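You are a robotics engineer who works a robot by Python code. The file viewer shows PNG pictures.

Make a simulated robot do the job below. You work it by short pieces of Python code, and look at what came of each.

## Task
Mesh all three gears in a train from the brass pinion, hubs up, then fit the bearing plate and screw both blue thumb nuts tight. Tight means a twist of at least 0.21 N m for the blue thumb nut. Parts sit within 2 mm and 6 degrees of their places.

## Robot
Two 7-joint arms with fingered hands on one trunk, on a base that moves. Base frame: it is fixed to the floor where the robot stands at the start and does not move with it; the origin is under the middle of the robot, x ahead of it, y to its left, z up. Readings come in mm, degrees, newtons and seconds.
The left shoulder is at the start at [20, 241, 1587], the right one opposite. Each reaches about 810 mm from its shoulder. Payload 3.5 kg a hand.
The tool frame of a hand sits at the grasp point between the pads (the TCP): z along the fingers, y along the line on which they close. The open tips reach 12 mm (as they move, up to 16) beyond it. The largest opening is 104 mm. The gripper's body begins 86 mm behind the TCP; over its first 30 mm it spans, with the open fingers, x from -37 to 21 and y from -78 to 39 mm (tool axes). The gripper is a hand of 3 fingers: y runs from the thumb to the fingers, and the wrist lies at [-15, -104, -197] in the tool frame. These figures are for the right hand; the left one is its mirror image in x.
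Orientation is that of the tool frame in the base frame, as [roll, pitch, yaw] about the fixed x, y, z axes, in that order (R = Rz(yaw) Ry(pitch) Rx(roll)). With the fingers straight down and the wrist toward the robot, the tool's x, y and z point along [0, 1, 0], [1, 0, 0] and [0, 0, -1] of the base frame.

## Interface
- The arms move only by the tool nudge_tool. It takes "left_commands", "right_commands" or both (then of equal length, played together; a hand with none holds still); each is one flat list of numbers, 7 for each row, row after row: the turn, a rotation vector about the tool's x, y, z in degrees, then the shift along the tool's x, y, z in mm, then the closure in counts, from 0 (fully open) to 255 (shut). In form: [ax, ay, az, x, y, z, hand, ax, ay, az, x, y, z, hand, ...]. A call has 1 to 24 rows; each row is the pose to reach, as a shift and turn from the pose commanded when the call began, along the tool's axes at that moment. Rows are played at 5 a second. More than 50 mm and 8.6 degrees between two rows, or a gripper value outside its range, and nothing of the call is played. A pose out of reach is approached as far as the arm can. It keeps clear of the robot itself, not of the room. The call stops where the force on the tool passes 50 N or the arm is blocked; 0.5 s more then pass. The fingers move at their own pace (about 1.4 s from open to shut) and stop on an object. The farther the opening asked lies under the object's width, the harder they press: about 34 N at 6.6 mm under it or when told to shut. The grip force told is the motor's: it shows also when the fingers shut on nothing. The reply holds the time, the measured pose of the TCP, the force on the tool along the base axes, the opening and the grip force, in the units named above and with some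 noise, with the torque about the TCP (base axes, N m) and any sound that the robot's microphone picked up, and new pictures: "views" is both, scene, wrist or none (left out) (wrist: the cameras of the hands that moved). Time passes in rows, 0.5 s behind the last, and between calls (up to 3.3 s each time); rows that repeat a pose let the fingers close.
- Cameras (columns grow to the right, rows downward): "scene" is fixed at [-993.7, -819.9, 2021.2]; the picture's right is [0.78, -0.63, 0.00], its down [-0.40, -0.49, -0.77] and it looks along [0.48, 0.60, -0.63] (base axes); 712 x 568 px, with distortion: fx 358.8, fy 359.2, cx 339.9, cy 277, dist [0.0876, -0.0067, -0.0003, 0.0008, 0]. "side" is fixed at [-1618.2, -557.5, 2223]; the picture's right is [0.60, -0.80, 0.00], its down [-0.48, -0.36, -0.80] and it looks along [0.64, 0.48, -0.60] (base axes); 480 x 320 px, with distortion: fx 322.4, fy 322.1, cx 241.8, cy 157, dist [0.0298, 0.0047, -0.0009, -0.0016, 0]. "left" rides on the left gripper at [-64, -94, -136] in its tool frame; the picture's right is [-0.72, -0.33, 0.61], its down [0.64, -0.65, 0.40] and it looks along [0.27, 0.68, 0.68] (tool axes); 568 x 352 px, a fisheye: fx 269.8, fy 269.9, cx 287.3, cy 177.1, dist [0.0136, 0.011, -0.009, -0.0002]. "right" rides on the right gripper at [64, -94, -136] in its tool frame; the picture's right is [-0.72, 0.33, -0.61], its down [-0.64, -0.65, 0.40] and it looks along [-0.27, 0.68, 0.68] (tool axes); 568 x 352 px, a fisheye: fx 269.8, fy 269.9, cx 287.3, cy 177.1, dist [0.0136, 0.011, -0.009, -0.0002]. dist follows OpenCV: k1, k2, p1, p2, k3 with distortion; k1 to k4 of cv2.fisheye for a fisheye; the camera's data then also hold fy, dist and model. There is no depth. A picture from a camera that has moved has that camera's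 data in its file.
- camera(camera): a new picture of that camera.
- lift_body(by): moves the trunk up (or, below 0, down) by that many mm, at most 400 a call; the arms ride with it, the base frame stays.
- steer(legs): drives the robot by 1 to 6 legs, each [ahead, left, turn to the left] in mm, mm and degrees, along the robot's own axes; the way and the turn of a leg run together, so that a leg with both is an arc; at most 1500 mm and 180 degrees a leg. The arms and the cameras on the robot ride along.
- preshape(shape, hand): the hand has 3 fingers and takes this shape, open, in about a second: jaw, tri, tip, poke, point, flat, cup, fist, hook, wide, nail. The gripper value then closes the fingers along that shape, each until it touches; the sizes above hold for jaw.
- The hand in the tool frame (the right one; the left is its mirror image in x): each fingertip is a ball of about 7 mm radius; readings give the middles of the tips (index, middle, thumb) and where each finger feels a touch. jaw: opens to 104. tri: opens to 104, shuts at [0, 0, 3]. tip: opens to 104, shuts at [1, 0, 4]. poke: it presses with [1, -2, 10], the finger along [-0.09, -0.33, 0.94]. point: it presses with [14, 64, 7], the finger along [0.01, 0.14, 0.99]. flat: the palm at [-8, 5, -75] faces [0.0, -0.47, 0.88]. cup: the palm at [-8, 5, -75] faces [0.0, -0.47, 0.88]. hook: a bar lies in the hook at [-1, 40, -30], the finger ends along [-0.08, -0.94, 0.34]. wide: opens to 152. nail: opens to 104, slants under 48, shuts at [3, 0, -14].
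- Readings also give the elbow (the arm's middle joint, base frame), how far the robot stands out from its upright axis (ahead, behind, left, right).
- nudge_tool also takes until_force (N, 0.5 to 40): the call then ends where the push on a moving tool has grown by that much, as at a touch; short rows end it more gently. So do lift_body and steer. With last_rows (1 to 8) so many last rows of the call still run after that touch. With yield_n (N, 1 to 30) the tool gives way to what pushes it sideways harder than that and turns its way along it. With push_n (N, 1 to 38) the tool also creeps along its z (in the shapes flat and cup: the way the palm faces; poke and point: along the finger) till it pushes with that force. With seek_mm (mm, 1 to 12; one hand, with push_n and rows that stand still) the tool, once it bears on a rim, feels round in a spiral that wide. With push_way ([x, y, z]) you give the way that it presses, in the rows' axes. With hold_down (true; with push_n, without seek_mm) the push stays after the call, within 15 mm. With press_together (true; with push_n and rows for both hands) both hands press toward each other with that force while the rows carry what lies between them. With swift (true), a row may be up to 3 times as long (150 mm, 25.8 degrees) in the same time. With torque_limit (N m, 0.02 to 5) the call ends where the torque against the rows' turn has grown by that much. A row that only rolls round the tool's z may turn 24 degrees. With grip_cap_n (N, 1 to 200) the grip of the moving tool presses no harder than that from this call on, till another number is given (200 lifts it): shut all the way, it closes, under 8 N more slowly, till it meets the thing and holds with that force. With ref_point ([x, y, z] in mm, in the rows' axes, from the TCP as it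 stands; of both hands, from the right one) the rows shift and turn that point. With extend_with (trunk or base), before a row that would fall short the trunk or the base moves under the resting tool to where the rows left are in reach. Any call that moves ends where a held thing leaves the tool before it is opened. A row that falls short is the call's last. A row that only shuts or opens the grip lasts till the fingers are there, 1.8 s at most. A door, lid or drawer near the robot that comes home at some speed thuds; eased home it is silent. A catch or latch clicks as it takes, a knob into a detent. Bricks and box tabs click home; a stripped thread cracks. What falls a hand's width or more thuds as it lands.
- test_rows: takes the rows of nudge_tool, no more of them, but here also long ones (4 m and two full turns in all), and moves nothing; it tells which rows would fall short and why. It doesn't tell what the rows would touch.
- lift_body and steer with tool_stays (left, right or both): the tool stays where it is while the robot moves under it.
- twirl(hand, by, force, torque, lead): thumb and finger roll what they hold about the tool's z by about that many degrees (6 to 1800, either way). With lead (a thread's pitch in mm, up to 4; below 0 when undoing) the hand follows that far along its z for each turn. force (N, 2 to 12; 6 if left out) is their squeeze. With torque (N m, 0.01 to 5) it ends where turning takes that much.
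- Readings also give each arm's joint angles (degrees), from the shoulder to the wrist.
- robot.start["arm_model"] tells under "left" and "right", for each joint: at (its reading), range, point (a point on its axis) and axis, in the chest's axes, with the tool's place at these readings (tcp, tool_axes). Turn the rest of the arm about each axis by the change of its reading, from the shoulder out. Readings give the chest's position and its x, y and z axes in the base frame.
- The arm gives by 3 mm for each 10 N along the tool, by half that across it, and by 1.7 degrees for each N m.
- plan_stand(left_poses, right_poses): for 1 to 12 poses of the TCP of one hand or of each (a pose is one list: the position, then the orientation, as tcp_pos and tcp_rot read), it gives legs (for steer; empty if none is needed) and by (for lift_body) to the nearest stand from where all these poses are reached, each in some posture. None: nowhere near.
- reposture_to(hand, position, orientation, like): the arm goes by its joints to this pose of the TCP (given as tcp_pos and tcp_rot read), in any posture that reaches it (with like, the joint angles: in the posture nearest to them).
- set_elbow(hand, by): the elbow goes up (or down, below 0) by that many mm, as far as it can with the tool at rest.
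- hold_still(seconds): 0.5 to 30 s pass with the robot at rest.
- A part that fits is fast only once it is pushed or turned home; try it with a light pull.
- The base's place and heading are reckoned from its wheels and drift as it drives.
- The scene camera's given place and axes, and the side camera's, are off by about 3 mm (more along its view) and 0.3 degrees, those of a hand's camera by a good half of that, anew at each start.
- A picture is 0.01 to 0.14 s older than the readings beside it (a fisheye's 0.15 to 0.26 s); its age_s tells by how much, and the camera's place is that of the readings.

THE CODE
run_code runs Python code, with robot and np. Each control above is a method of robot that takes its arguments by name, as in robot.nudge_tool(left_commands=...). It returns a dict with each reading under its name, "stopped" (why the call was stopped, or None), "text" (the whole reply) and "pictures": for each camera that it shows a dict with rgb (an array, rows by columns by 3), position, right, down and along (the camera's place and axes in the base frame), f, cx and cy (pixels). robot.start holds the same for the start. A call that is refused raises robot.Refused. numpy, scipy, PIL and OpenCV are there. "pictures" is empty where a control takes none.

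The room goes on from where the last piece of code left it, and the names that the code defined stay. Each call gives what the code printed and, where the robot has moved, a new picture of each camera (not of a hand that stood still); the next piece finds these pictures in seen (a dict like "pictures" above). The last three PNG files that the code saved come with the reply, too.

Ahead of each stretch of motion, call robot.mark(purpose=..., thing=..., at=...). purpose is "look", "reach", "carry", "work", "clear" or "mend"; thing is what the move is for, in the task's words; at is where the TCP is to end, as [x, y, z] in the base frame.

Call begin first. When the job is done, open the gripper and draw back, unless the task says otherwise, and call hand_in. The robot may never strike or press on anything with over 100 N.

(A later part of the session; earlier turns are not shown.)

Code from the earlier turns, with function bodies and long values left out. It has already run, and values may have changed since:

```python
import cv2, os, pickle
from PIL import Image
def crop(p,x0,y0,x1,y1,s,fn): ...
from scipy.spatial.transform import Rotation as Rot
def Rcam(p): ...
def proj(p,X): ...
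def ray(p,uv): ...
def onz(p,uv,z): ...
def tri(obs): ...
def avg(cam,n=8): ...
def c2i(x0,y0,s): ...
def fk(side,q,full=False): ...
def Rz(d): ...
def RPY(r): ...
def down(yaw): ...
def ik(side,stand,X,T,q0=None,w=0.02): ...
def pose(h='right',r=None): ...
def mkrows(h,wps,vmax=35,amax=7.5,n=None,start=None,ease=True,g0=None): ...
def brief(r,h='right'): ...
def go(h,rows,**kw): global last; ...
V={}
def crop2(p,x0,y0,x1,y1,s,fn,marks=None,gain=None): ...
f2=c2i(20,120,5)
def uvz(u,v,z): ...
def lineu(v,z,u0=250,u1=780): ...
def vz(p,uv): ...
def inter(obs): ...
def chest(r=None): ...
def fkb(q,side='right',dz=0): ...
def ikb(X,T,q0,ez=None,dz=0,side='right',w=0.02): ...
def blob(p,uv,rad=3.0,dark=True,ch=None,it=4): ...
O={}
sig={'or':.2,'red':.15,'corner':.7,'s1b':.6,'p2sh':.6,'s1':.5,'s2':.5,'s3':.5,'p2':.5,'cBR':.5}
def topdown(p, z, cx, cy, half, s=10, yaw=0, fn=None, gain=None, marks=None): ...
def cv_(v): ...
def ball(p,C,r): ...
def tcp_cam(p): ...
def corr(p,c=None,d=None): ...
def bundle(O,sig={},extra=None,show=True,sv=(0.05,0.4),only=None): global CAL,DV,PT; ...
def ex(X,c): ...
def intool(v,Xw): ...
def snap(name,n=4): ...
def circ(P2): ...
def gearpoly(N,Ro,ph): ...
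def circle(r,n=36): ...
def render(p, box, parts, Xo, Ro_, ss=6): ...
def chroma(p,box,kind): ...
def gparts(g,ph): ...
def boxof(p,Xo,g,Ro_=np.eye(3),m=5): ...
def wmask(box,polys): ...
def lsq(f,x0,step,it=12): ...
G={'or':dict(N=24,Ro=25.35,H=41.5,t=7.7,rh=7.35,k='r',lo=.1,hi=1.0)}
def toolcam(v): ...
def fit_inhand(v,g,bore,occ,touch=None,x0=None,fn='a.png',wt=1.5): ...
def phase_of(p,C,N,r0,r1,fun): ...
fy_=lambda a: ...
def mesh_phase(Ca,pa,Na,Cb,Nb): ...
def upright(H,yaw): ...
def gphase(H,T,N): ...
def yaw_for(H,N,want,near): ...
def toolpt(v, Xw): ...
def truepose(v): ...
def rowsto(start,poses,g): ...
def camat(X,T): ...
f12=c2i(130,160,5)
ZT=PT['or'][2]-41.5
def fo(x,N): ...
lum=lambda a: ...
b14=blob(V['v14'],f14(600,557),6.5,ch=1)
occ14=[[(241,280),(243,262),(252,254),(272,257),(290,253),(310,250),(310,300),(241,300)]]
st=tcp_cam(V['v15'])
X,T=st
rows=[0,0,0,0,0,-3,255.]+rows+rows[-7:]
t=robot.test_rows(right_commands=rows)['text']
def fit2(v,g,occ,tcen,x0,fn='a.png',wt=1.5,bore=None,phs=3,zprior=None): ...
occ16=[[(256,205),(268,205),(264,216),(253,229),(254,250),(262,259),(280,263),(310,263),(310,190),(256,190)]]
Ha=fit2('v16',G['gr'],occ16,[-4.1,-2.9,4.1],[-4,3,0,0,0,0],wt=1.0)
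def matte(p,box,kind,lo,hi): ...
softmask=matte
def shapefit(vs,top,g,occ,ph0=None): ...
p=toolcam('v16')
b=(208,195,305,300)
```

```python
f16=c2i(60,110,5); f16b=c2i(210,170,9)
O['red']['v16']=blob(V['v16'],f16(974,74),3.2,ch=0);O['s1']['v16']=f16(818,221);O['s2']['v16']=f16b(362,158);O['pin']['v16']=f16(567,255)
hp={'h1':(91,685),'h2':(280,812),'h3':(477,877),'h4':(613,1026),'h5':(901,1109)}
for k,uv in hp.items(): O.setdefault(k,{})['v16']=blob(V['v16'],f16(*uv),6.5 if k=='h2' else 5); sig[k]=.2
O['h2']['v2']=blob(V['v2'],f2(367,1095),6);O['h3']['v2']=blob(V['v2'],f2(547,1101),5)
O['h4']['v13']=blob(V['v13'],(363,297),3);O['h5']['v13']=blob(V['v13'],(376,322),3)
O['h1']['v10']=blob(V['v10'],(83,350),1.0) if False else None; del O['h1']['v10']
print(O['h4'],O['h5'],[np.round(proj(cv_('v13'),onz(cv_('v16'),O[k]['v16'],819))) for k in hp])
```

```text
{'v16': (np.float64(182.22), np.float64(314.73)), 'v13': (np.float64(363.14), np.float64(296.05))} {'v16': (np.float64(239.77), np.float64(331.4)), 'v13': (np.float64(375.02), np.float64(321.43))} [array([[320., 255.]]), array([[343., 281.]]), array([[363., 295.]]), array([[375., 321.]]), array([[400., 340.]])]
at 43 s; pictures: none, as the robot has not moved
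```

```python
O['h3']['v13']=O['h4'].pop('v13'); O['h4']['v13']=O['h5'].pop('v13')
def ex2(X,c):
    hs=[X[k][2] for k in hp if k in X]
    return np.r_[ex(X,c),(np.array(hs)-np.mean(hs))/0.2,(X['s1'][2]-X['s2'][2])/.4,(X['s3'][2]-X['s2'][2])/.4,(X['p1'][2]-X['p2'][2])/.4,(X['s1'][:2]-X['s1b'][:2])/.2]
bundle(O,sig=sig,extra=ex2,sv=(0.07,0.8),only=['s1','s2','s3','pin','p1','p2','red','h1','h2','h3','h4'])
s1=PT['s1']
Image.fromarray(np.hstack([topdown(cv_(v),z,s1[0],s1[1],28,10,gain=(0,200),marks=[(s1[0],s1[1],14)]) for v,z in (('v12',868),('v16',868))])).save('a.png')
for v in ('v12','v16'): print(v,phase_of(cv_(v),np.r_[s1[:2],858.5],24,23,25,lambda a:a[:,0]-a[:,2]))
# small wheel against big wheel, from the pictures of the gear on the table
o=PT['or']
for v in ('v3','v4','v5','v6'): print(v,np.round(phase_of(cv_(v),np.r_[o[:2],ZT+7.7],24,23,25,lambda a:a[:,0]),1),[np.round(phase_of(cv_(v),np.r_[o[:2],ZT+17.5],N,11,13,lambda a:a[:,0]),1) for N in (11,12,13)])
Image.fromarray(np.hstack([topdown(cv_(v),ZT+17.5,o[0],o[1],28,10,gain=(0,200),marks=[(o[0],o[1],14)]) for v in ('v4','v5')])).save('b.png')
```

```text
cal [ 0.046  0.048  0.201  0.138 -1.636  0.048  0.283  0.038 -0.444 -0.   ] sd [0.15 0.15 0.13 0.58 0.58 1.22 0.72 0.74 0.73 0.  ] cost 61.8
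{'v1': [-0.1, 0.6, 0.9], 'v10': [-0.1, 0.0, -0.1], 'v12': [0.5, -1.2, -1.4], 'v13': [0.5, -0.4, -0.2], 'v16': [-1.0, 0.2, 0.0], 'v2': [-1.8, -0.0, 0.3], 'v3': [0.1, -0.3, -0.0], 'v4': [-0.0, -0.3, 0.1], 'v5': [0.3, 1.0, -1.5], 'v6': [-0.1, 0.5, 1.1], 'v7': [0.1, 0.5, 0.1], 'v8': [0.9, -0.0, -0.3], 'v9': [0.1, -0.7, 0.4]}
red [ 782.8 -379.2  820.1] [0.9 0.9 1.4] [[-0.2, -0.1], [-0.0, -0.0], [-0.0, -0.0], [0.1, -0.1], [-0.0, 0.0], [-0.0, -0.0], [0.1, -0.0], [0.1, 0.0], [0.0, 0.1], [0.1, 0.0], [-0.2, 0.1]]
s1 [ 639.7 -372.   897.3] [0.8 0.7 1.2] [[-0.3, -0.1], [0.1, 0.1], [-0.2, 0.1], [0.0, 0.0], [-0.2, -0.2], [0.8, -0.1]]
s2 [ 631.4 -409.7  897.3] [0.8 0.7 1.2] [[0.0, 0.0], [0.1, 0.0], [-1.0, -0.1], [-0.2, -0.1], [0.2, -0.2], [0.9, 0.7]]
s3 [ 645.7 -446.5  897.3] [0.8 0.8 1.3] [[0.1, -0.1], [0.6, 0.3], [-0.5, 0.2], [-0.2, -0.2], [0.2, -0.2]]
p2 [ 651.6 -488.5  911. ] [0.9 1.1 1.4] [[0.2, 0.2], [0.5, 0.5], [-0.6, 0.0], [0.0, -0.7]]
h1 [ 508.1 -323.8  819.5] [0.9 0.7 1.4] [[0.0, 0.1], [0.1, 0.1], [-0.1, -0.2]]
pin [ 623.1 -339.8  857.6] [0.9 0.7 1.5] [[0.2, -0.1], [0.2, 0.1], [-0.1, 0.1], [0.1, -0.3], [-0.5, 0.4], [0.0, -0.3]]
p1 [ 622.6 -309.   911. ] [0.9 0.7 1.4] [[-0.1, -0.3], [-0.1, -0.1], [-0.1, -0.2], [0.1, 0.6]]
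h2 [ 513.6 -365.1  819.6] [0.9 0.7 1.4] [[-0.1, 0.0], [0.1, -0.1]]
h3 [ 527.5 -401.5  819.6] [0.9 0.7 1.4] [[0.1, 0.2], [-0.0, -0.0], [-0.0, -0.2]]
h4 [ 519.3 -438.9  819.6] [0.9 0.8 1.4] [[-0.0, -0.1], [-0.0, 0.1]]
v12 (np.float64(0.14847645642827015), np.float64(26.20535319523705))
v16 (np.float64(14.822328761618293), np.float64(19.240713721223088))
v3 [ 6.5 33.6] [array([10.8, 25. ]), array([21.3, 23.2]), array([ 4.2, 10.5])]
v4 [ 6.4 27.7] [array([10.4, 17.4]), array([22.1, 17.3]), array([5.3, 3.4])]
v5 [ 6.5 46.9] [array([11.6, 36.7]), array([23. , 21.5]), array([8.5, 5.8])]
v6 [ 6.9 24.5] [array([13.2, 16.7]), array([23.7,  8.6]), array([4. , 5.4])]
at 43 s; pictures: a.png, b.png
```

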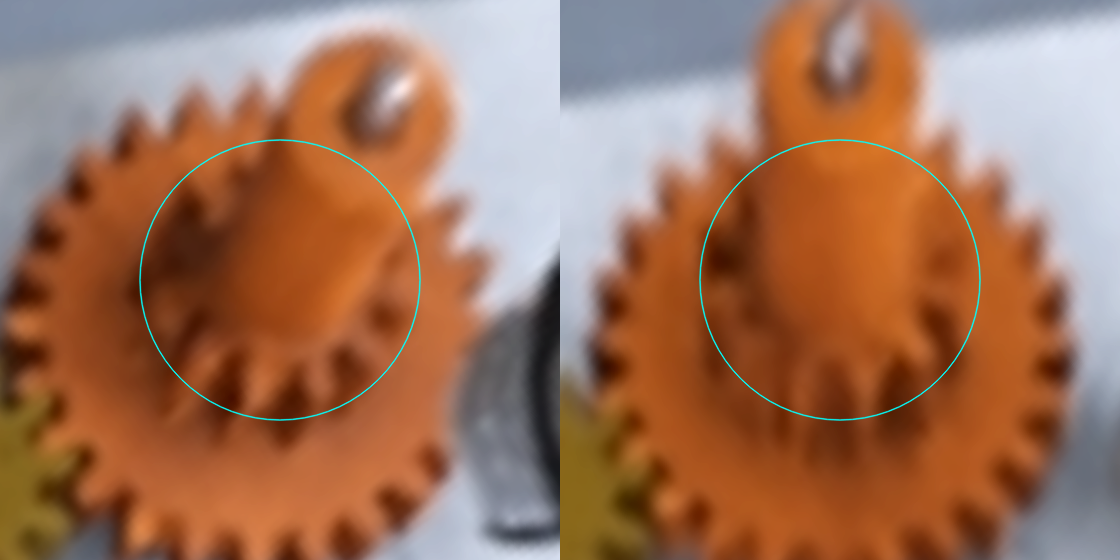

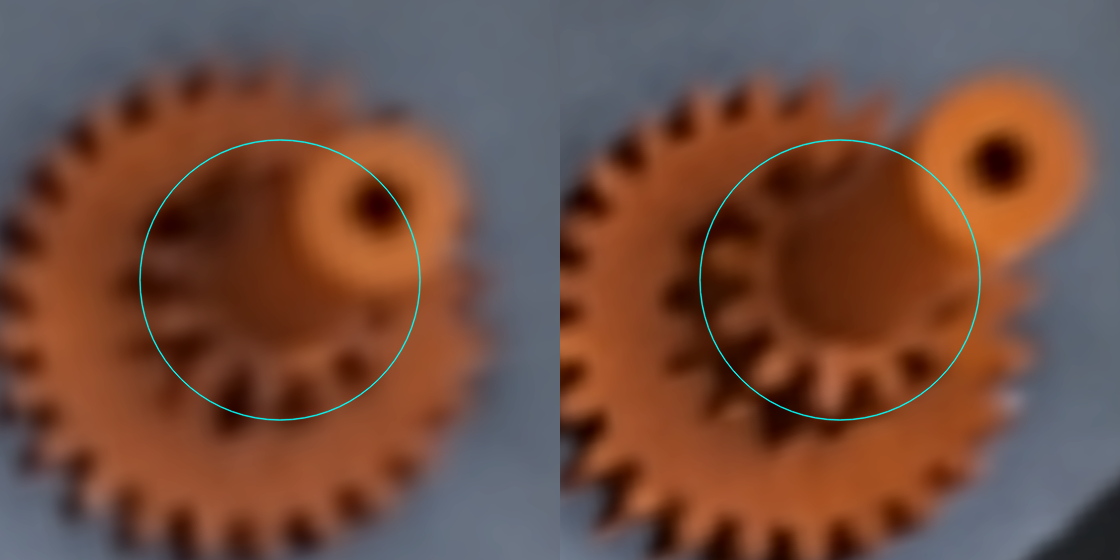

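```python
g=dict(G['gr'],Ro=27.8,t=8); G['gr']=g
Hg=fit2('v16',g,occ16,[-7,-3.3,4.1],Ha['x'],fn='a.png',phs=1,wt=0.7)
want=mesh_phase(PT['s1'],2.5,11,PT['s2'],26); yw=yaw_for(Hg,26,want,92); print('want',want,'yaw',yw)
T=upright(Hg,yw); Xt=PT['s2']+[0,0,7.5]-T@Hg['bot']; print(Xt,Rot.from_matrix(T).as_euler('xyz',degrees=True))
st=truepose('v16')
rows=mkrows('right',[(Xt+[-10,-3,5],T,255),(Xt,T,255)],vmax=11,amax=3,start=st); rows+=rows[-7:]
t=robot.test_rows(right_commands=rows)['text']; print(len(rows)//7,t)
if 'every row' in t:
    robot.mark(purpose='carry',thing='green gear',at=Xt.tolist())
    r=go('right',rows); snap('v17')
    crop2(V['v17'],120,140,340,330,6,'b.png',marks=[proj(cv_('v17'),PT[k]) for k in ['s1','s2','s3','p1','p2','pin','red']])
```

```text
v16 cost [28.7] top [-8.9  -2.87  2.54] bottom [-3.54 -3.59 34.28] tilt [ 1.3 -9.6] phase 7.6
want 12.554291601807975 yaw 88.02930392326202
[ 634.59087174 -400.58315785  938.10233843] [178.69484642   9.58295726  87.91989789]
9 every row is in reach
right fingertips at the last pose, as now bent (base frame): [[633.0, -395.0, 936.0], [644.0, -413.0, 935.0], [627.0, -401.0, 935.0]]
stopped: None | t 45.0
  tcp_pos [636.3, -400.1, 936.9];  tcp_rot [178.8, 9.3, 87.6];  contact_force [-0.3, 0.1, 0.0];  moment [-0.04, 0.0, 0.02];  opening 0.2;  finger_force 8.8;  fingertips [[4.4, -6.9, 0.9], [-10.6, 5.5, 4.7], [-0.2, -11.1, 3.0]];  joint angles [-32.0, 42.9, 32.1, 117.8, 26.3, -65.4, 27.2];  elbow [267.1, -470.7, 1122.7];
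  > right_touch: [-, [-10.0, -0.1, 6.4], -]
  > right joints allow a turn about the tool's z of: [220.0, -90.0]
v17 tcp by camera [ 637.2 -400.3  936.3] [178.67   9.32  87.79]
at 45 s; pictures: scene, right, side, a.png, b.png
```

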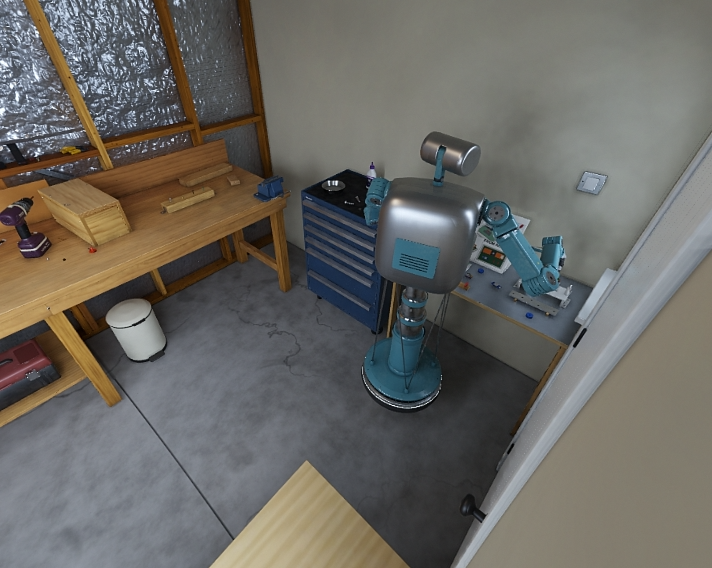

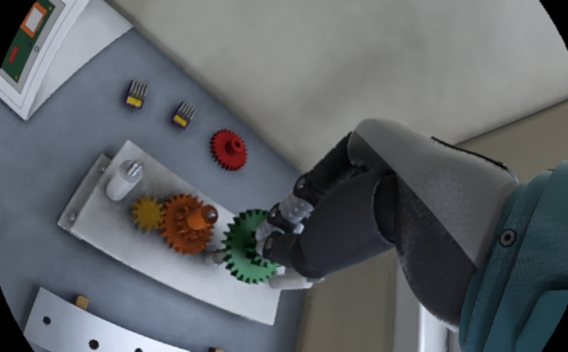

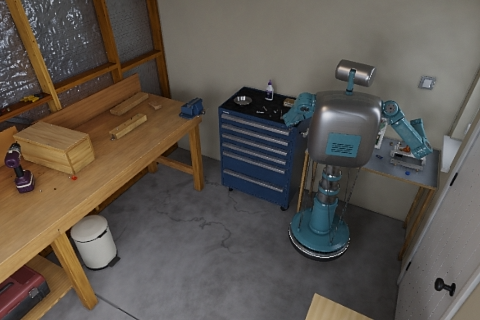

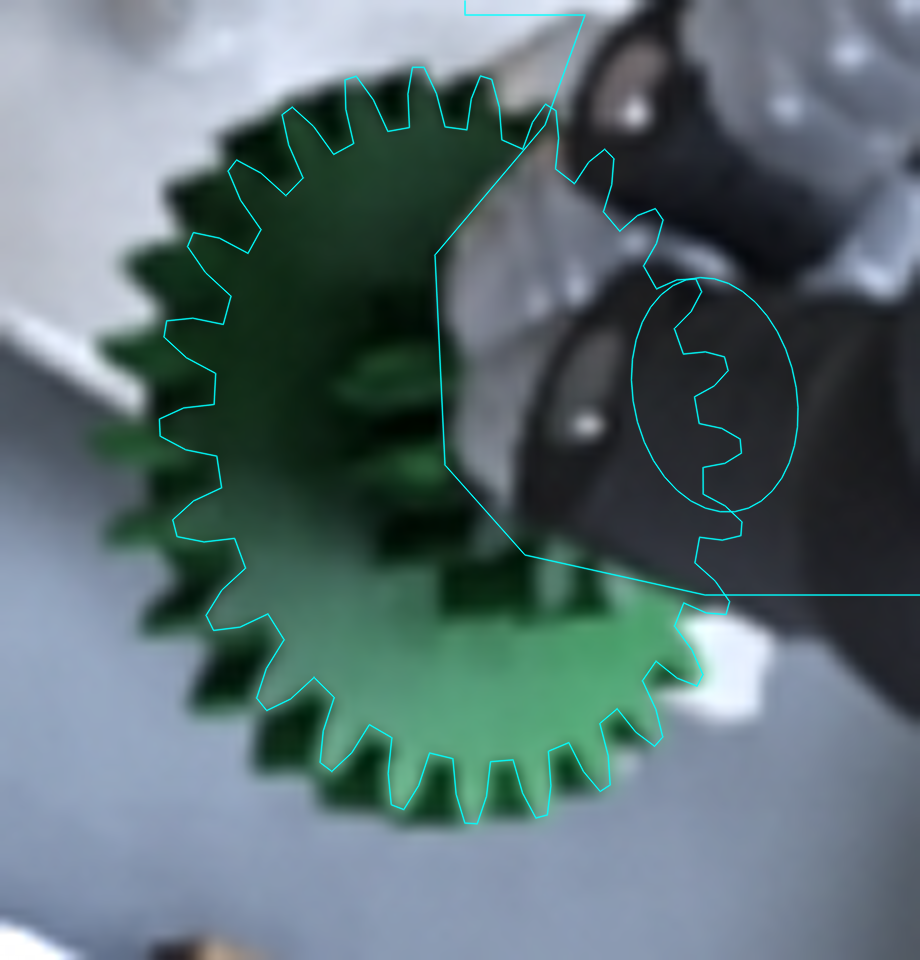

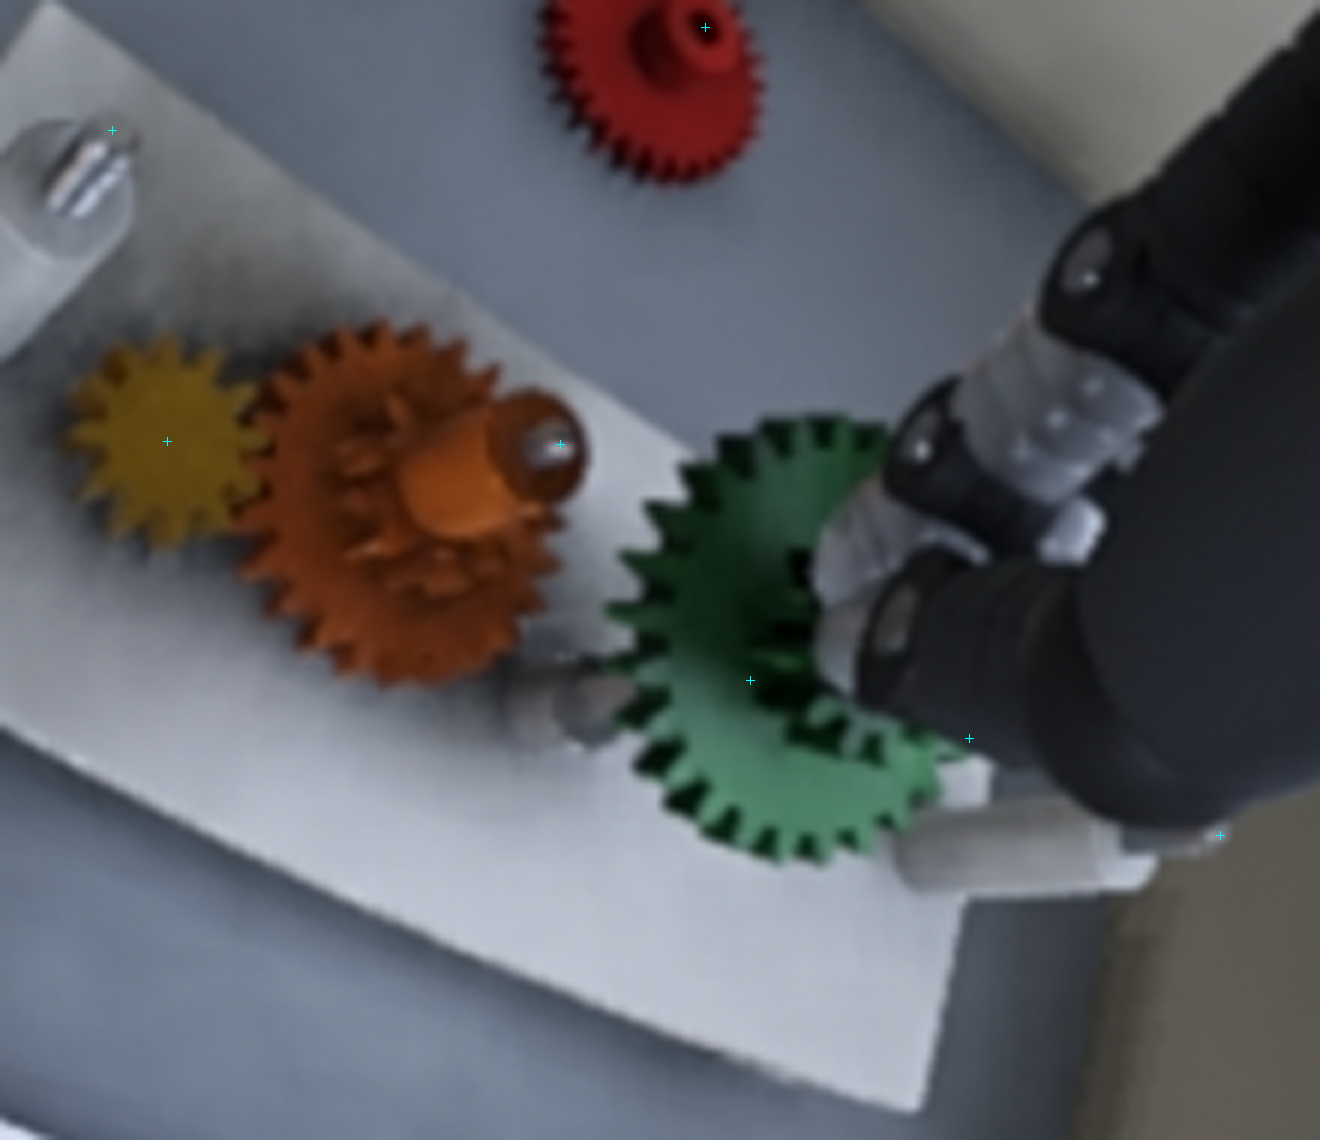

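```python
f17=c2i(120,140,6)
O['red']['v17']=blob(V['v17'],f17(705,28),3.6,ch=0);O['s1']['v17']=f17(558,443);O['pin']['v17']=f17(169,440);O['p1']['v17']=f17(117,138);O['cBL']['v17']=f17(46,-2)
O['h1']['v17']=blob(V['v17'],(47,320.5),5);O['h2']['v17']=blob(V['v17'],(94,345),6)
bundle(O,sig=sig,extra=ex2,sv=(0.07,0.8),only=['s1','s2','s3','pin','p1','red','h1','h2'])
occ17=[[(268,200),(266,216),(254,227),(254,252),(262,259),(280,263),(310,263),(310,190),(268,190)]]
for tcen,wt in ((None,0),([-7.5,-4.5,4.5],.7)):
    Hg2=fit2('v17',G['gr'],occ17,tcen,Hg['x'],fn='a.png',phs=2,wt=wt)
    X,T=truepose('v17'); print('gear bottom',np.round(X+T@Hg2['bot'],1),'axis',np.round(T@Hg2['ax'],3),'s2',np.round(PT['s2'],1),'phase',gphase(Hg2,T,26))
```

```text
cal [ 0.053  0.063  0.21   0.245 -1.7   -0.041  0.435  0.106 -0.533  0.   ] sd [0.15 0.15 0.13 0.57 0.58 1.2  0.72 0.74 0.72 0.  ] cost 66.6
{'v1': [-0.0, 0.6, 0.9], 'v10': [-0.1, -0.1, -0.2], 'v12': [0.5, -1.2, -1.5], 'v13': [0.6, -0.5, -0.2], 'v16': [-0.9, 0.1, -0.1], 'v17': [-0.3, 0.4, 0.9], 'v2': [-1.7, -0.1, 0.2], 'v3': [0.2, -0.3, -0.1], 'v4': [0.0, -0.3, 0.1], 'v5': [0.3, 1.0, -1.6], 'v6': [-0.1, 0.5, 1.0], 'v7': [0.1, 0.5, 0.1], 'v8': [0.9, -0.1, -0.4], 'v9': [0.1, -0.8, 0.3]}
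red [ 782.9 -379.2  819.9] [0.9 0.9 1.3] [[-0.2, -0.1], [-0.0, -0.0], [-0.0, -0.0], [0.1, -0.1], [-0.0, 0.0], [-0.0, -0.0], [0.1, -0.0], [0.1, 0.0], [-0.0, 0.1], [0.1, 0.0], [-0.2, 0.1], [0.0, 0.1]]
s1 [ 639.7 -372.   897.1] [0.8 0.7 1.2] [[-0.3, -0.1], [0.1, 0.1], [-0.3, 0.1], [-0.0, 0.0], [-0.2, -0.3], [0.7, -0.1], [0.2, 0.1]]
s2 [ 631.5 -409.8  897.2] [0.8 0.7 1.2] [[-0.0, 0.0], [0.1, 0.0], [-1.0, -0.1], [-0.2, -0.1], [0.2, -0.2], [0.8, 0.7]]
s3 [ 645.8 -446.6  897.1] [0.8 0.8 1.2] [[0.1, -0.0], [0.6, 0.3], [-0.5, 0.2], [-0.2, -0.2], [0.2, -0.2]]
h1 [ 508.1 -324.   819.4] [0.9 0.7 1.4] [[0.0, 0.1], [0.0, 0.1], [-0.1, -0.2], [0.0, 0.0]]
pin [ 623.1 -339.8  857.5] [0.9 0.7 1.4] [[0.2, -0.1], [0.2, 0.0], [-0.1, 0.0], [0.1, -0.4], [-0.4, 0.4], [0.0, -0.3], [-0.1, 0.2]]
p1 [ 622.6 -309.2  910.9] [0.9 0.7 1.3] [[0.0, -0.1], [0.1, 0.0], [0.0, 0.0], [0.3, 0.7], [-0.4, -0.6]]
h2 [ 513.7 -365.2  819.5] [0.9 0.7 1.4] [[-0.0, 0.1], [0.1, -0.1], [-0.1, -0.0]]
v17 cost [46.2, 46.3] top [-11.94  -6.19   4.6 ] bottom [-4.420e+00  1.000e-02  3.529e+01] tilt [-11.2 -13.6] phase 15.1
gear bottom [ 637.2 -410.1  903. ] axis [-0.217 -0.068  0.974] s2 [ 631.5 -409.8  897.2] phase 7.161901301117219
v17 cost [54.9, 54.9] top [-11.54  -6.27   3.7 ] bottom [-4.11 -0.41 34.48] tilt [-10.6 -13.4] phase 15.1
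gear bottom [ 636.7 -409.7  903.8] axis [-0.207 -0.065  0.976] s2 [ 631.5 -409.8  897.2] phase 7.089195023929626
at 45 s; pictures: a.png
```

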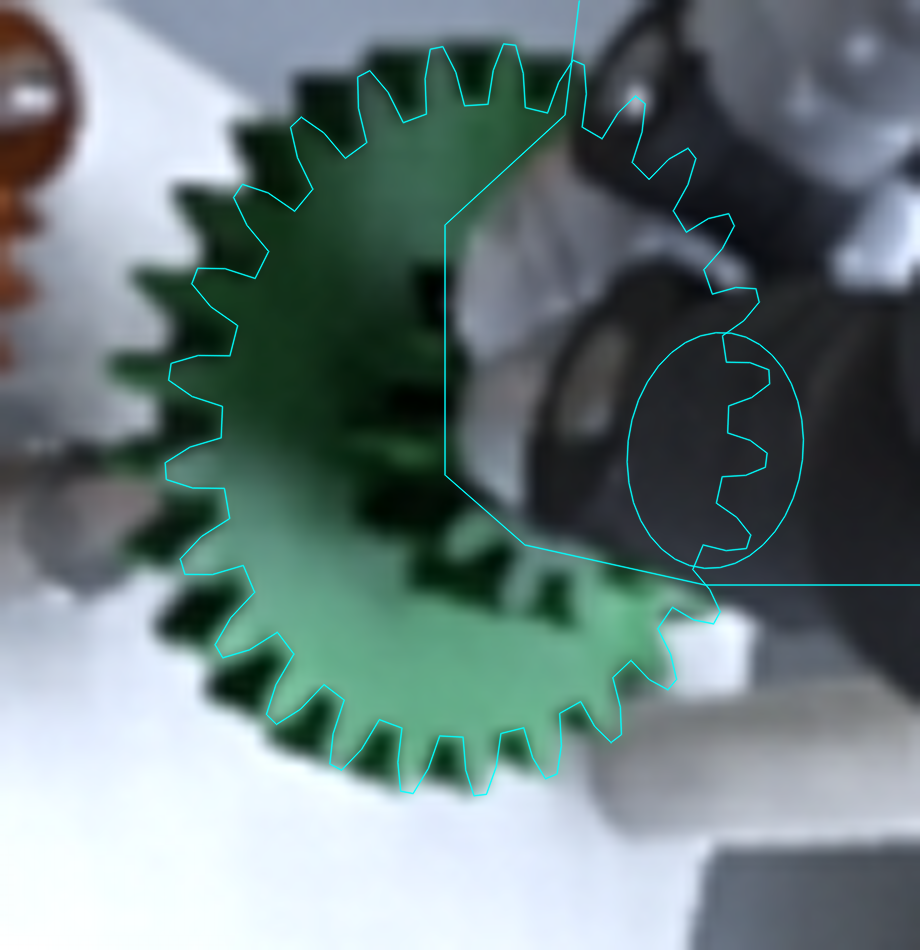

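```python
st=truepose('v17'); X,T=st
Hq=dict(Hg2); Hq['bot']=np.array([-4.25,-0.1,34.8])
a=T@Hq['ax']; k=np.cross(a,[0,0,1.]); rv=k/np.linalg.norm(k)*np.arcsin(np.linalg.norm(k))
b0=X+T@Hq['bot']; b1=np.r_[PT['s2'][:2],900.0]+[-0.4,0,0]
poses=[]
for s,sz in ((.45,0),(.85,.4),(1,1)):
    Ts=Rot.from_rotvec(rv*s).as_matrix()@T; b=b0+(b1-b0)*[s,s,sz]; poses.append((b-Ts@Hq['bot'],Ts))
rows=rowsto(st,poses,255); t=robot.test_rows(right_commands=rows)['text']; print(t)
if 'every row' in t:
    robot.mark(purpose='mend',thing='green gear',at=poses[-1][0].tolist())
    r=go('right',rows); snap('v18')
    crop2(V['v18'],120,140,340,330,6,'b.png',marks=[proj(cv_('v18'),PT[k]) for k in ['s1','s2','s3','p1','p2','pin','red']])
```

```text
every row is in reach
right fingertips at the last pose, as now bent (base frame): [[632.0, -394.0, 932.0], [642.0, -411.0, 930.0], [627.0, -399.0, 932.0]]
stopped: None | t 46.1
  tcp_pos [638.1, -399.2, 934.2];  tcp_rot [-169.5, 13.6, 90.1];  contact_force [-0.8, -0.6, -0.1];  moment [0.0, 0.0, 0.0];  opening 0.2;  finger_force 6.6;  fingertips [[5.0, -7.2, -0.2], [-10.6, 5.5, 4.7], [-0.8, -10.7, 3.5]];  joint angles [-24.2, 52.0, 24.3, 112.2, 31.9, -77.4, 27.6];  elbow [318.9, -479.5, 1139.6];
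  > right_touch: [-, [-9.7, -0.2, 4.8], -]
  > right joints allow a turn about the tool's z of: [60.0, -190.0]
v18 tcp by camera [ 638.5 -398.8  933.3] [-169.54   13.62   90.06]
at 46 s; pictures: scene, right, side, b.png
```

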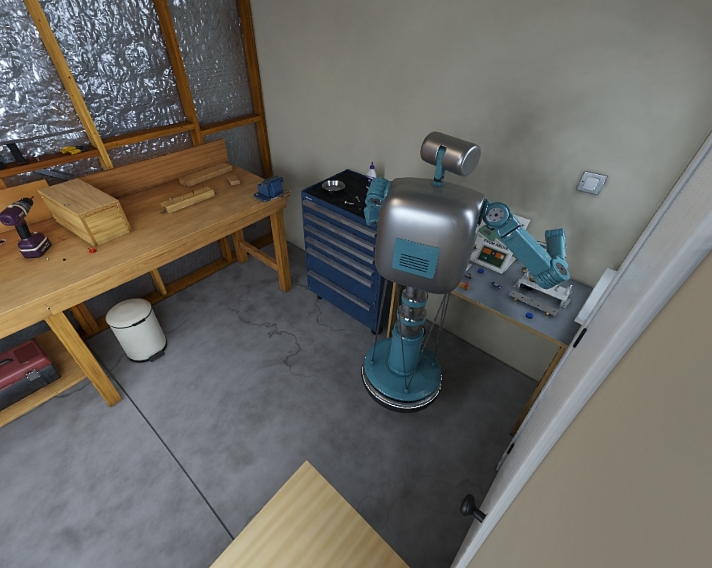

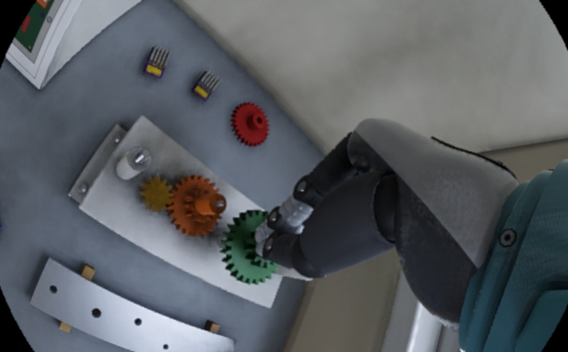

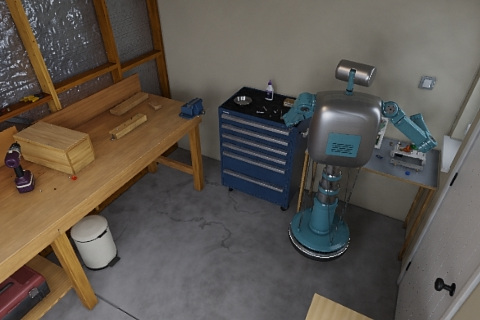

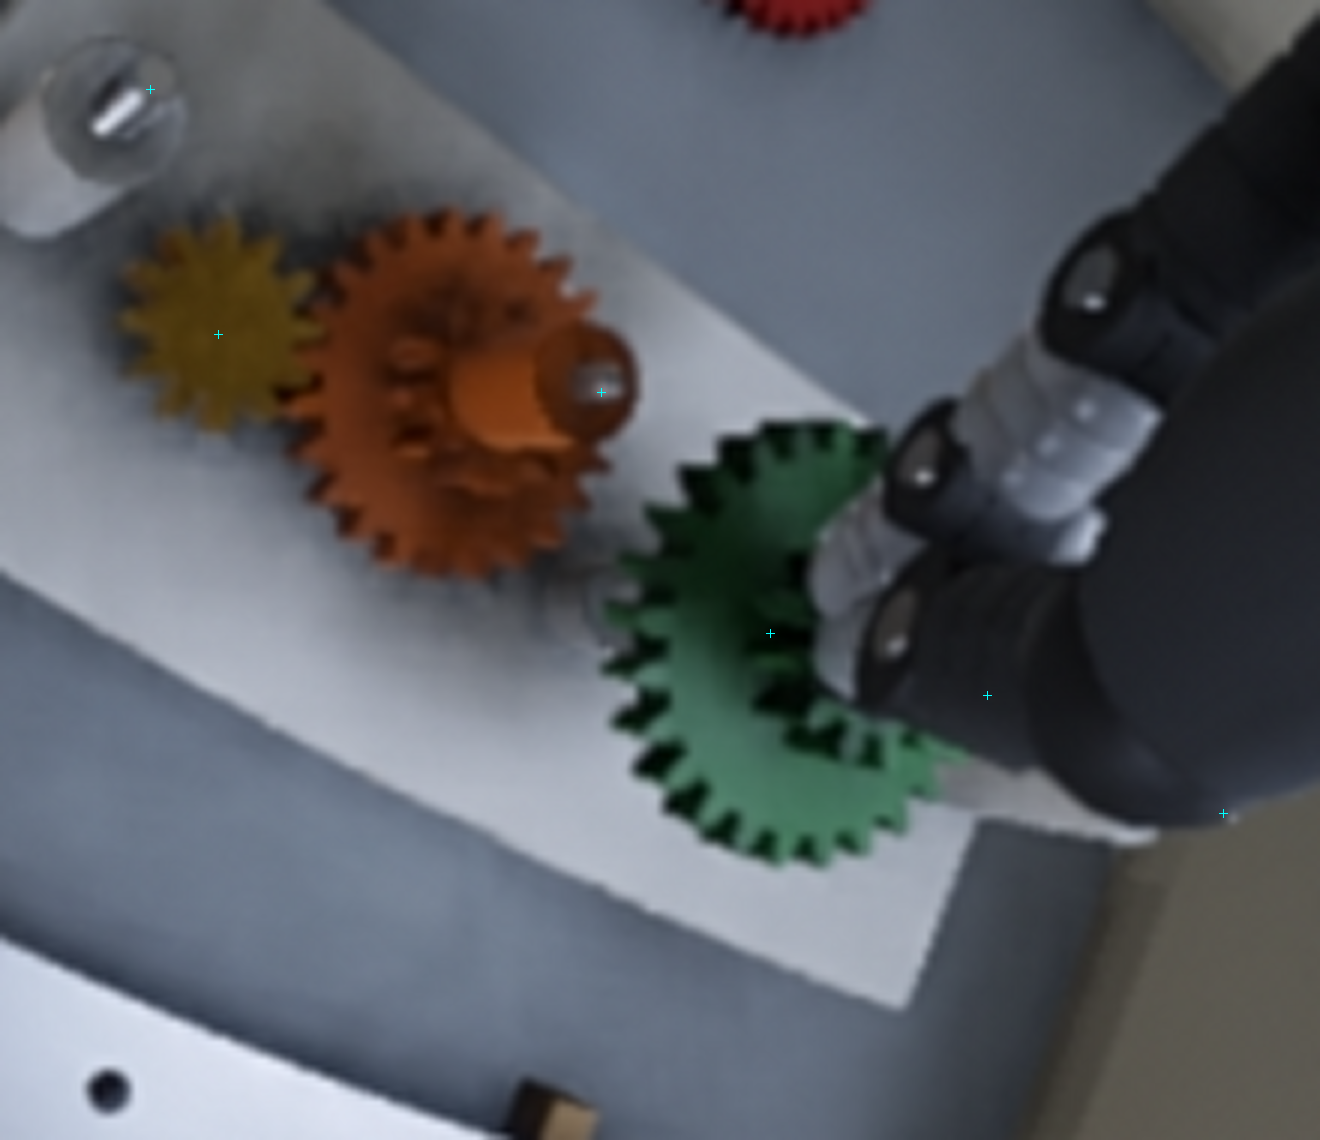

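```python
O['red']['v18']=blob(V['v18'],(258,121),3.6,ch=0);O['s1']['v18']=f17(602,384);O['pin']['v18']=f17(222,325)
O['h1']['v18']=blob(V['v18'],(53,289),5);O['h2']['v18']=blob(V['v18'],(96.5,313),6);O['h3']['v18']=blob(V['v18'],f17(107,1090),5);O['h4']['v18']=blob(V['v18'],(166,347),4)
O['cFR']={'v17':f17(921,1112),'v18':f17(905,1009),'v12':f12(922,900) }; del O['cFR']['v12']
O['cBL']['v18']=(141.8,115.3); del O['cBL']['v18']
bundle(O,sig=sig,extra=ex2,sv=(0.1,0.8),only=['s1','s2','pin','red','h1','h2','h3','h4'])
print(DV['v18'])
for tcen,wt in ((None,0),([-10,-5.5,4.5],.7)):
    Hg3=fit2('v18',G['gr'],occ17,tcen,Hg2['x'],fn='a.png',phs=1,wt=wt)
    for X,T in (truepose('v18'),tcp_cam(V['v18'])):
        print('gear bottom',np.round(X+T@Hg3['bot'],1),'axis',np.round(T@Hg3['ax'],3),'s2',np.round(PT['s2'],1),'phase',round(gphase(Hg3,T,26),1))
```

```text
cal [ 0.046  0.041  0.16   0.128 -1.557  0.2    0.313  0.094 -0.361 -0.   ] sd [0.15 0.15 0.13 0.57 0.58 1.17 0.74 0.74 0.72 0.  ] cost 61.5
{'v1': [-0.1, 0.5, 0.9], 'v10': [-0.0, -0.0, -0.1], 'v12': [0.6, -0.9, -1.5], 'v13': [0.6, -0.3, -0.1], 'v16': [-0.7, -0.0, 0.3], 'v17': [-0.3, 0.5, 1.0], 'v18': [-0.6, -0.4, -0.5], 'v2': [-1.6, -0.1, 0.3], 'v3': [0.1, -0.3, -0.1], 'v4': [0.0, -0.2, 0.1], 'v5': [0.4, 0.9, -1.5], 'v6': [0.1, 0.5, 1.1], 'v7': [0.2, 0.5, 0.1], 'v8': [0.7, 0.0, -0.5], 'v9': [0.1, -0.6, 0.2]}
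red [ 783.1 -379.2  819.9] [0.9 0.9 1.3] [[-0.1, -0.1], [-0.0, -0.0], [-0.0, -0.0], [0.1, -0.1], [-0.0, 0.0], [-0.0, -0.0], [0.0, -0.0], [0.1, 0.0], [0.0, 0.1], [0.1, 0.0], [-0.2, 0.0], [0.0, 0.1], [-0.0, -0.0]]
s1 [ 639.9 -371.9  897. ] [0.8 0.7 1.2] [[-0.4, -0.1], [0.0, 0.1], [-0.3, 0.0], [-0.1, 0.0], [-0.3, -0.3], [0.5, -0.1], [0.1, 0.0], [0.5, 0.1]]
s2 [ 631.7 -409.7  897. ] [0.8 0.7 1.2] [[-0.0, 0.0], [0.1, 0.0], [-0.8, -0.1], [-0.2, -0.1], [0.2, -0.2], [0.7, 0.7]]
h1 [ 508.3 -323.7  819.4] [0.9 0.7 1.3] [[0.0, 0.0], [-0.0, 0.1], [-0.1, -0.2], [0.0, 0.1], [0.0, 0.0]]
pin [ 623.4 -339.7  857.2] [0.9 0.7 1.4] [[0.2, -0.2], [0.3, 0.0], [-0.0, -0.0], [0.0, -0.5], [-0.4, 0.4], [-0.0, -0.3], [-0.1, 0.1], [-0.1, 0.3]]
h2 [ 513.8 -365.1  819.5] [0.9 0.7 1.3] [[-0.0, 0.1], [0.1, -0.1], [-0.0, 0.0], [-0.0, -0.0]]
h3 [ 527.8 -401.5  819.4] [0.8 0.7 1.3] [[0.1, 0.1], [0.0, -0.0], [-0.0, -0.2], [-0.1, 0.1]]
h4 [ 519.4 -438.9  819.5] [0.8 0.8 1.3] [[-0.0, -0.0], [0.0, 0.1], [-0.0, -0.1]]
[-0.00354105  0.04511378  0.00946567 -0.58801697 -0.3875411  -0.5131746 ]
v18 cost [55.3] top [-12.5   -5.73   6.48] bottom [-4.98  0.48 37.17] tilt [-11.2 -13.6] phase 15.1
gear bottom [ 631.6 -412.6  898.3] axis [-0.016  0.002  1.   ] s2 [ 631.7 -409.7  897. ] phase 7.1
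gear bottom [ 632.3 -412.3  898.9] axis [-0.017  0.002  1.   ] s2 [ 631.7 -409.7  897. ] phase 7.1
v18 cost [59.4] top [-12.13  -5.57   6.37] bottom [-5.    0.47 37.18] tilt [-10.9 -12.9] phase 14.9
gear bottom [ 631.6 -412.6  898.3] axis [-0.01   0.014  1.   ] s2 [ 631.7 -409.7  897. ] phase 7.0
gear bottom [ 632.3 -412.3  898.9] axis [-0.011  0.014  1.   ] s2 [ 631.7 -409.7  897. ] phase 7.0
at 46 s; pictures: a.png
```

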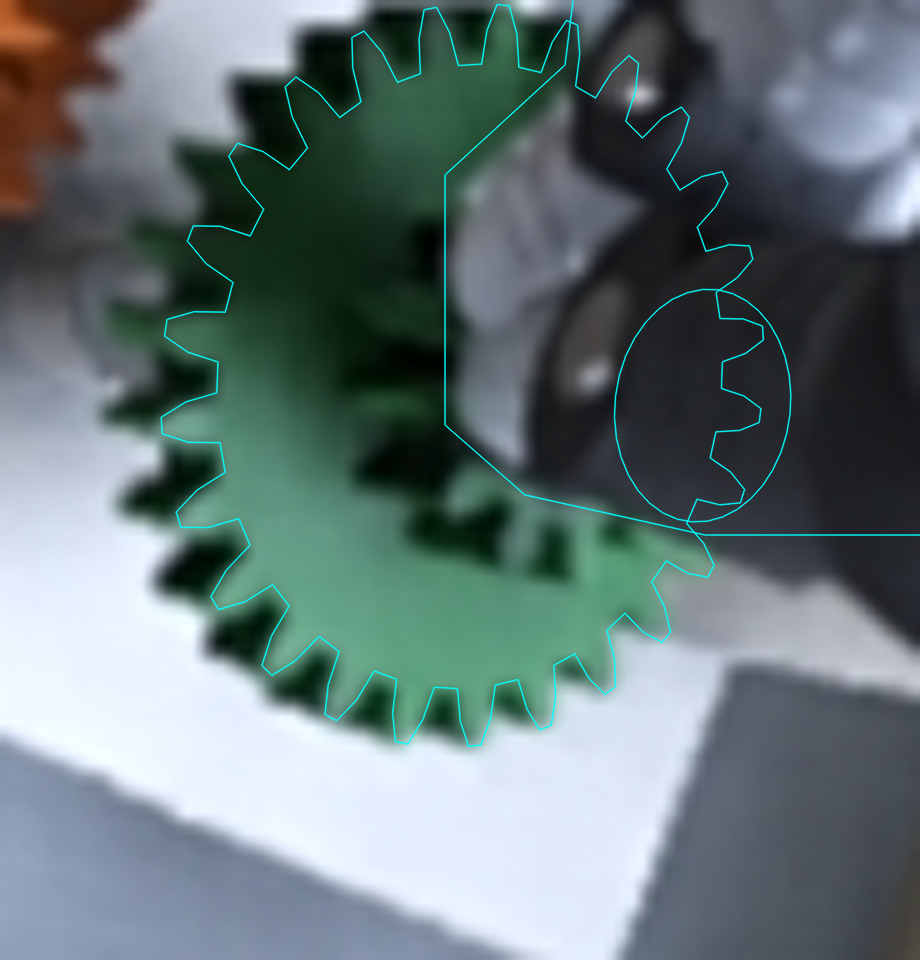

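```python
st=tcp_cam(V['v18']); X,T=st; d=np.array([0.3,1.7,0])
path=[X+d+[0,0,z] for z in (0,-1.2,-2.6,-4,-5.5,-7.5,-10,-13,-17,-21,-25)]
robot.mark(purpose='carry',thing='green gear',at=path[-1].tolist())
r=go('right',rowsto(st,[(p_,T) for p_ in path],255),until_force=2.5); snap('v19')
crop2(V['v19'],120,140,340,330,6,'b.png',marks=[proj(cv_('v19'),PT[k]) for k in ['s1','s2','s3','p1','p2','pin','red']])
```

```text
stopped: stopped in row 5 (right hand): the force on the tool changed by as much as was asked; the commanded pose now lies on the row's line, as far along as the tool got | t 47.6
  tcp_pos [639.7, -397.4, 930.8];  tcp_rot [-169.6, 13.5, 90.1];  contact_force [-0.6, 0.0, 0.9];  moment [-0.02, 0.0, -0.01];  opening 0.2;  finger_force 6.6;  fingertips [[4.7, -5.5, 1.2], [-10.6, 5.5, 4.7], [0.2, -11.6, 2.6]];  joint angles [-23.7, 51.8, 23.4, 111.9, 31.4, -77.1, 27.8];  elbow [317.4, -478.5, 1136.9];
  > right_touch: [-, [-9.6, -0.2, 6.4], -]
  > right joints allow a turn about the tool's z of: [200.0, -190.0]
  > stopped in row 5 (right hand): the force on the tool changed by as much as was asked; the commanded pose now lies on the row's line, as far along as the tool got
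v19 tcp by camera [ 639.  -397.8  929.9] [-169.66   13.48   89.99]
at 48 s; pictures: scene, right, side, b.png
```

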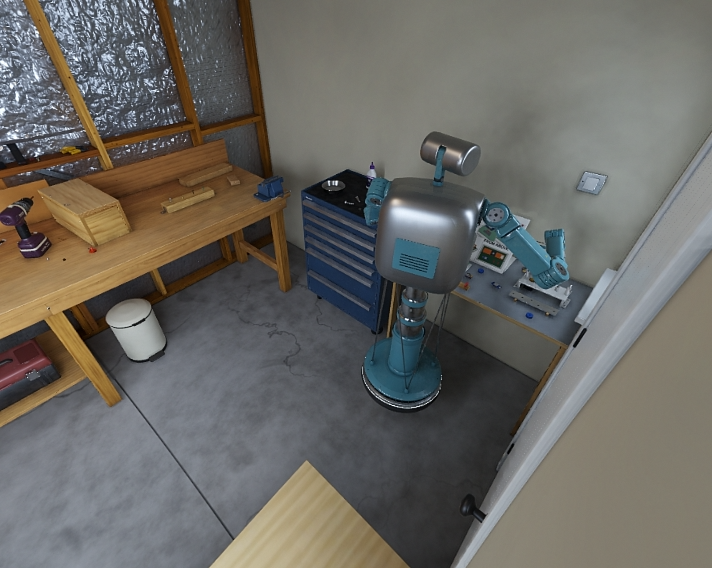

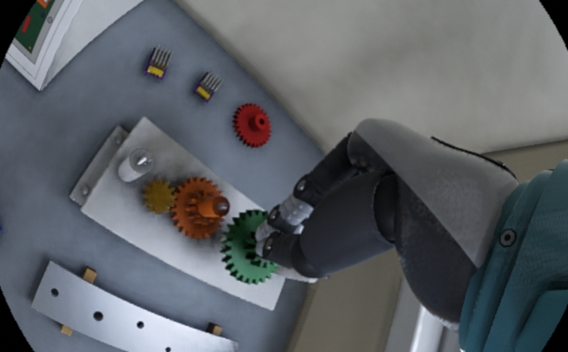

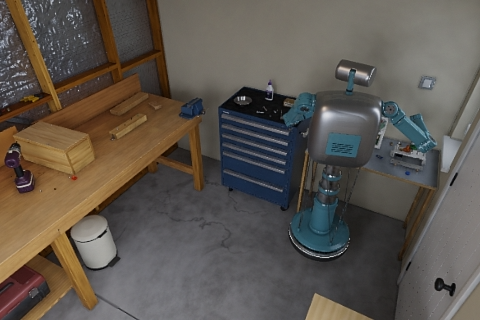

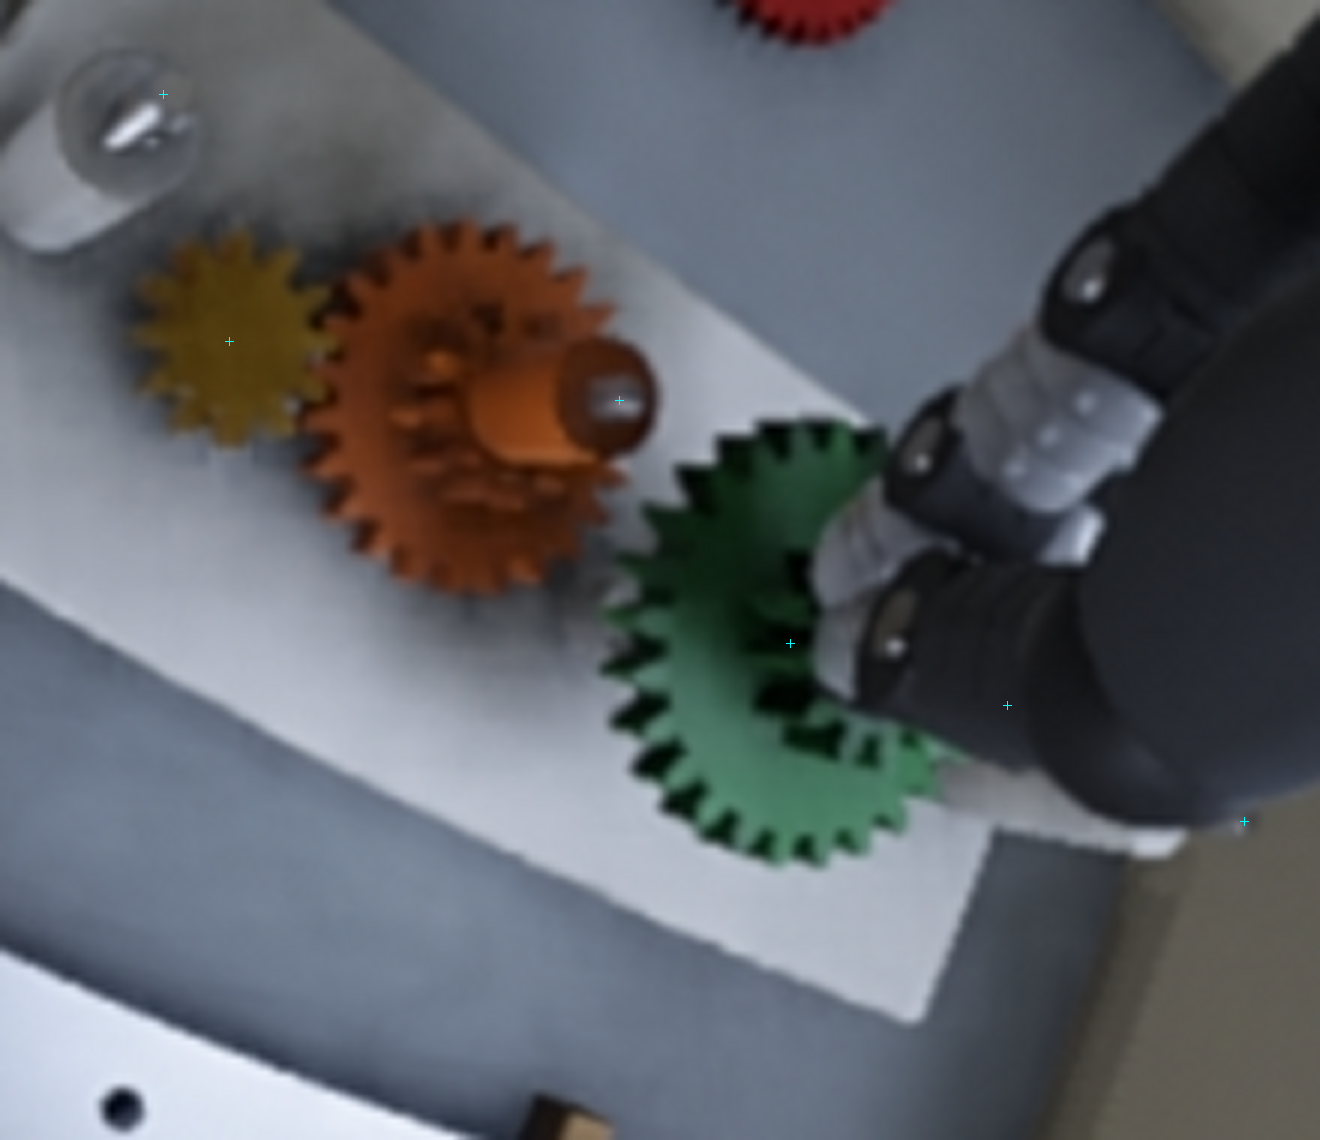

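```python
O['red']['v19']=blob(V['v19'],(260,122),3.6,ch=0);O['s1']['v19']=f17(620,400);O['pin']['v19']=f17(236,339)
O['h1']['v19']=blob(V['v19'],(55,292),5);O['h2']['v19']=blob(V['v19'],(98.5,316),6);O['h3']['v19']=blob(V['v19'],f17(122,1109),5);O['cFR']['v19']=f17(920,1024)
bundle(O,sig=sig,extra=ex2,sv=(0.1,0.8),only=['s1','s2','pin','red'])
print(DV['v19'])
def boxof(p,Xo,g,Ro_=np.eye(3),m=5):
    q=proj(p,np.r_[np.c_[circle(g['Ro']),np.full(36,-g['H'])],np.c_[circle(g['rh']),np.zeros(36)]]@Ro_.T+Xo)
    return (max(int(q[:,0].min()-m-4),0),max(int(q[:,1].min()-m-8),0),min(int(q[:,0].max()+m),568),min(int(q[:,1].max()+m),352))
for v in ('v17','v18','v19'):
    H_=fit2(v,G['gr'],occ17,None,Hg2['x'],fn='a.png',phs=1)
X,T=truepose('v19'); b=X+T@H_['bot']; c=cv_('v19')['position']
for z in (895,896,897,898): print(np.round(c+(b-c)*(z-c[2])/(b[2]-c[2]),1))
print('fit',b,'s2',PT['s2'])
```

```text
cal [ 0.032  0.023  0.184  0.072 -1.483  0.155  0.26   0.133 -0.286 -0.   ] sd [0.15 0.15 0.13 0.56 0.58 1.14 0.73 0.74 0.71 0.  ] cost 64.8
{'v1': [-0.1, 0.5, 0.9], 'v10': [0.0, -0.0, -0.1], 'v12': [0.6, -1.0, -1.6], 'v13': [0.6, -0.4, -0.1], 'v16': [-0.6, -0.0, 0.3], 'v17': [-0.2, 0.5, 1.0], 'v18': [-0.5, -0.4, -0.6], 'v19': [-0.3, 0.2, 0.1], 'v2': [-1.6, -0.2, 0.3], 'v3': [0.1, -0.3, -0.2], 'v4': [0.0, -0.2, 0.1], 'v5': [0.4, 0.9, -1.5], 'v6': [0.1, 0.5, 1.2], 'v7': [0.3, 0.5, 0.2], 'v8': [0.8, 0.0, -0.6], 'v9': [0.1, -0.6, 0.2]}
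red [ 783.  -379.2  820.3] [0.9 0.8 1.2] [[-0.1, -0.1], [-0.0, -0.0], [-0.0, -0.0], [0.1, -0.1], [-0.0, 0.0], [-0.0, -0.0], [0.1, -0.0], [0.1, 0.0], [0.0, 0.1], [0.1, 0.0], [-0.2, 0.0], [0.0, 0.1], [-0.0, -0.0], [-0.1, -0.0]]
s1 [ 639.9 -371.9  897. ] [0.8 0.7 1.1] [[-0.4, -0.1], [-0.1, 0.1], [-0.4, 0.1], [-0.2, 0.0], [-0.4, -0.2], [0.4, -0.0], [-0.0, 0.1], [0.4, 0.1], [0.7, -0.1]]
s2 [ 631.7 -409.7  897.1] [0.8 0.7 1.1] [[-0.0, 0.0], [0.1, 0.0], [-0.8, -0.1], [-0.2, -0.1], [0.1, -0.2], [0.7, 0.7]]
pin [ 623.5 -339.7  857.2] [0.8 0.7 1.3] [[0.3, -0.2], [0.3, -0.0], [-0.0, -0.0], [0.0, -0.5], [-0.4, 0.3], [-0.0, -0.3], [-0.1, 0.1], [-0.1, 0.2], [-0.0, 0.2]]
[-0.04357822  0.10553155  0.09639278 -0.33911663  0.24083409  0.10370143]
v17 cost [46.2] top [-11.91  -6.23   4.43] bottom [-4.23 -0.05 35.09] tilt [-11.2 -13.9] phase 15.2
v18 cost [52.3] top [-12.34  -6.4    5.27] bottom [-4.42 -0.04 35.83] tilt [-11.5 -14.3] phase 15.4
v19 cost [40.5] top [-12.24  -6.53   5.44] bottom [-4.34  0.07 35.95] tilt [-11.9 -14.3] phase 15.7
[ 632.8 -410.7  895. ]
[ 632.4 -410.1  896. ]
[ 632.1 -409.4  897. ]
[ 631.7 -408.8  898. ]
fit [ 632.25916488 -409.76368693  896.46383861] s2 [ 631.70541574 -409.7180191   897.10377596]
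at 48 s; pictures: a.png
```

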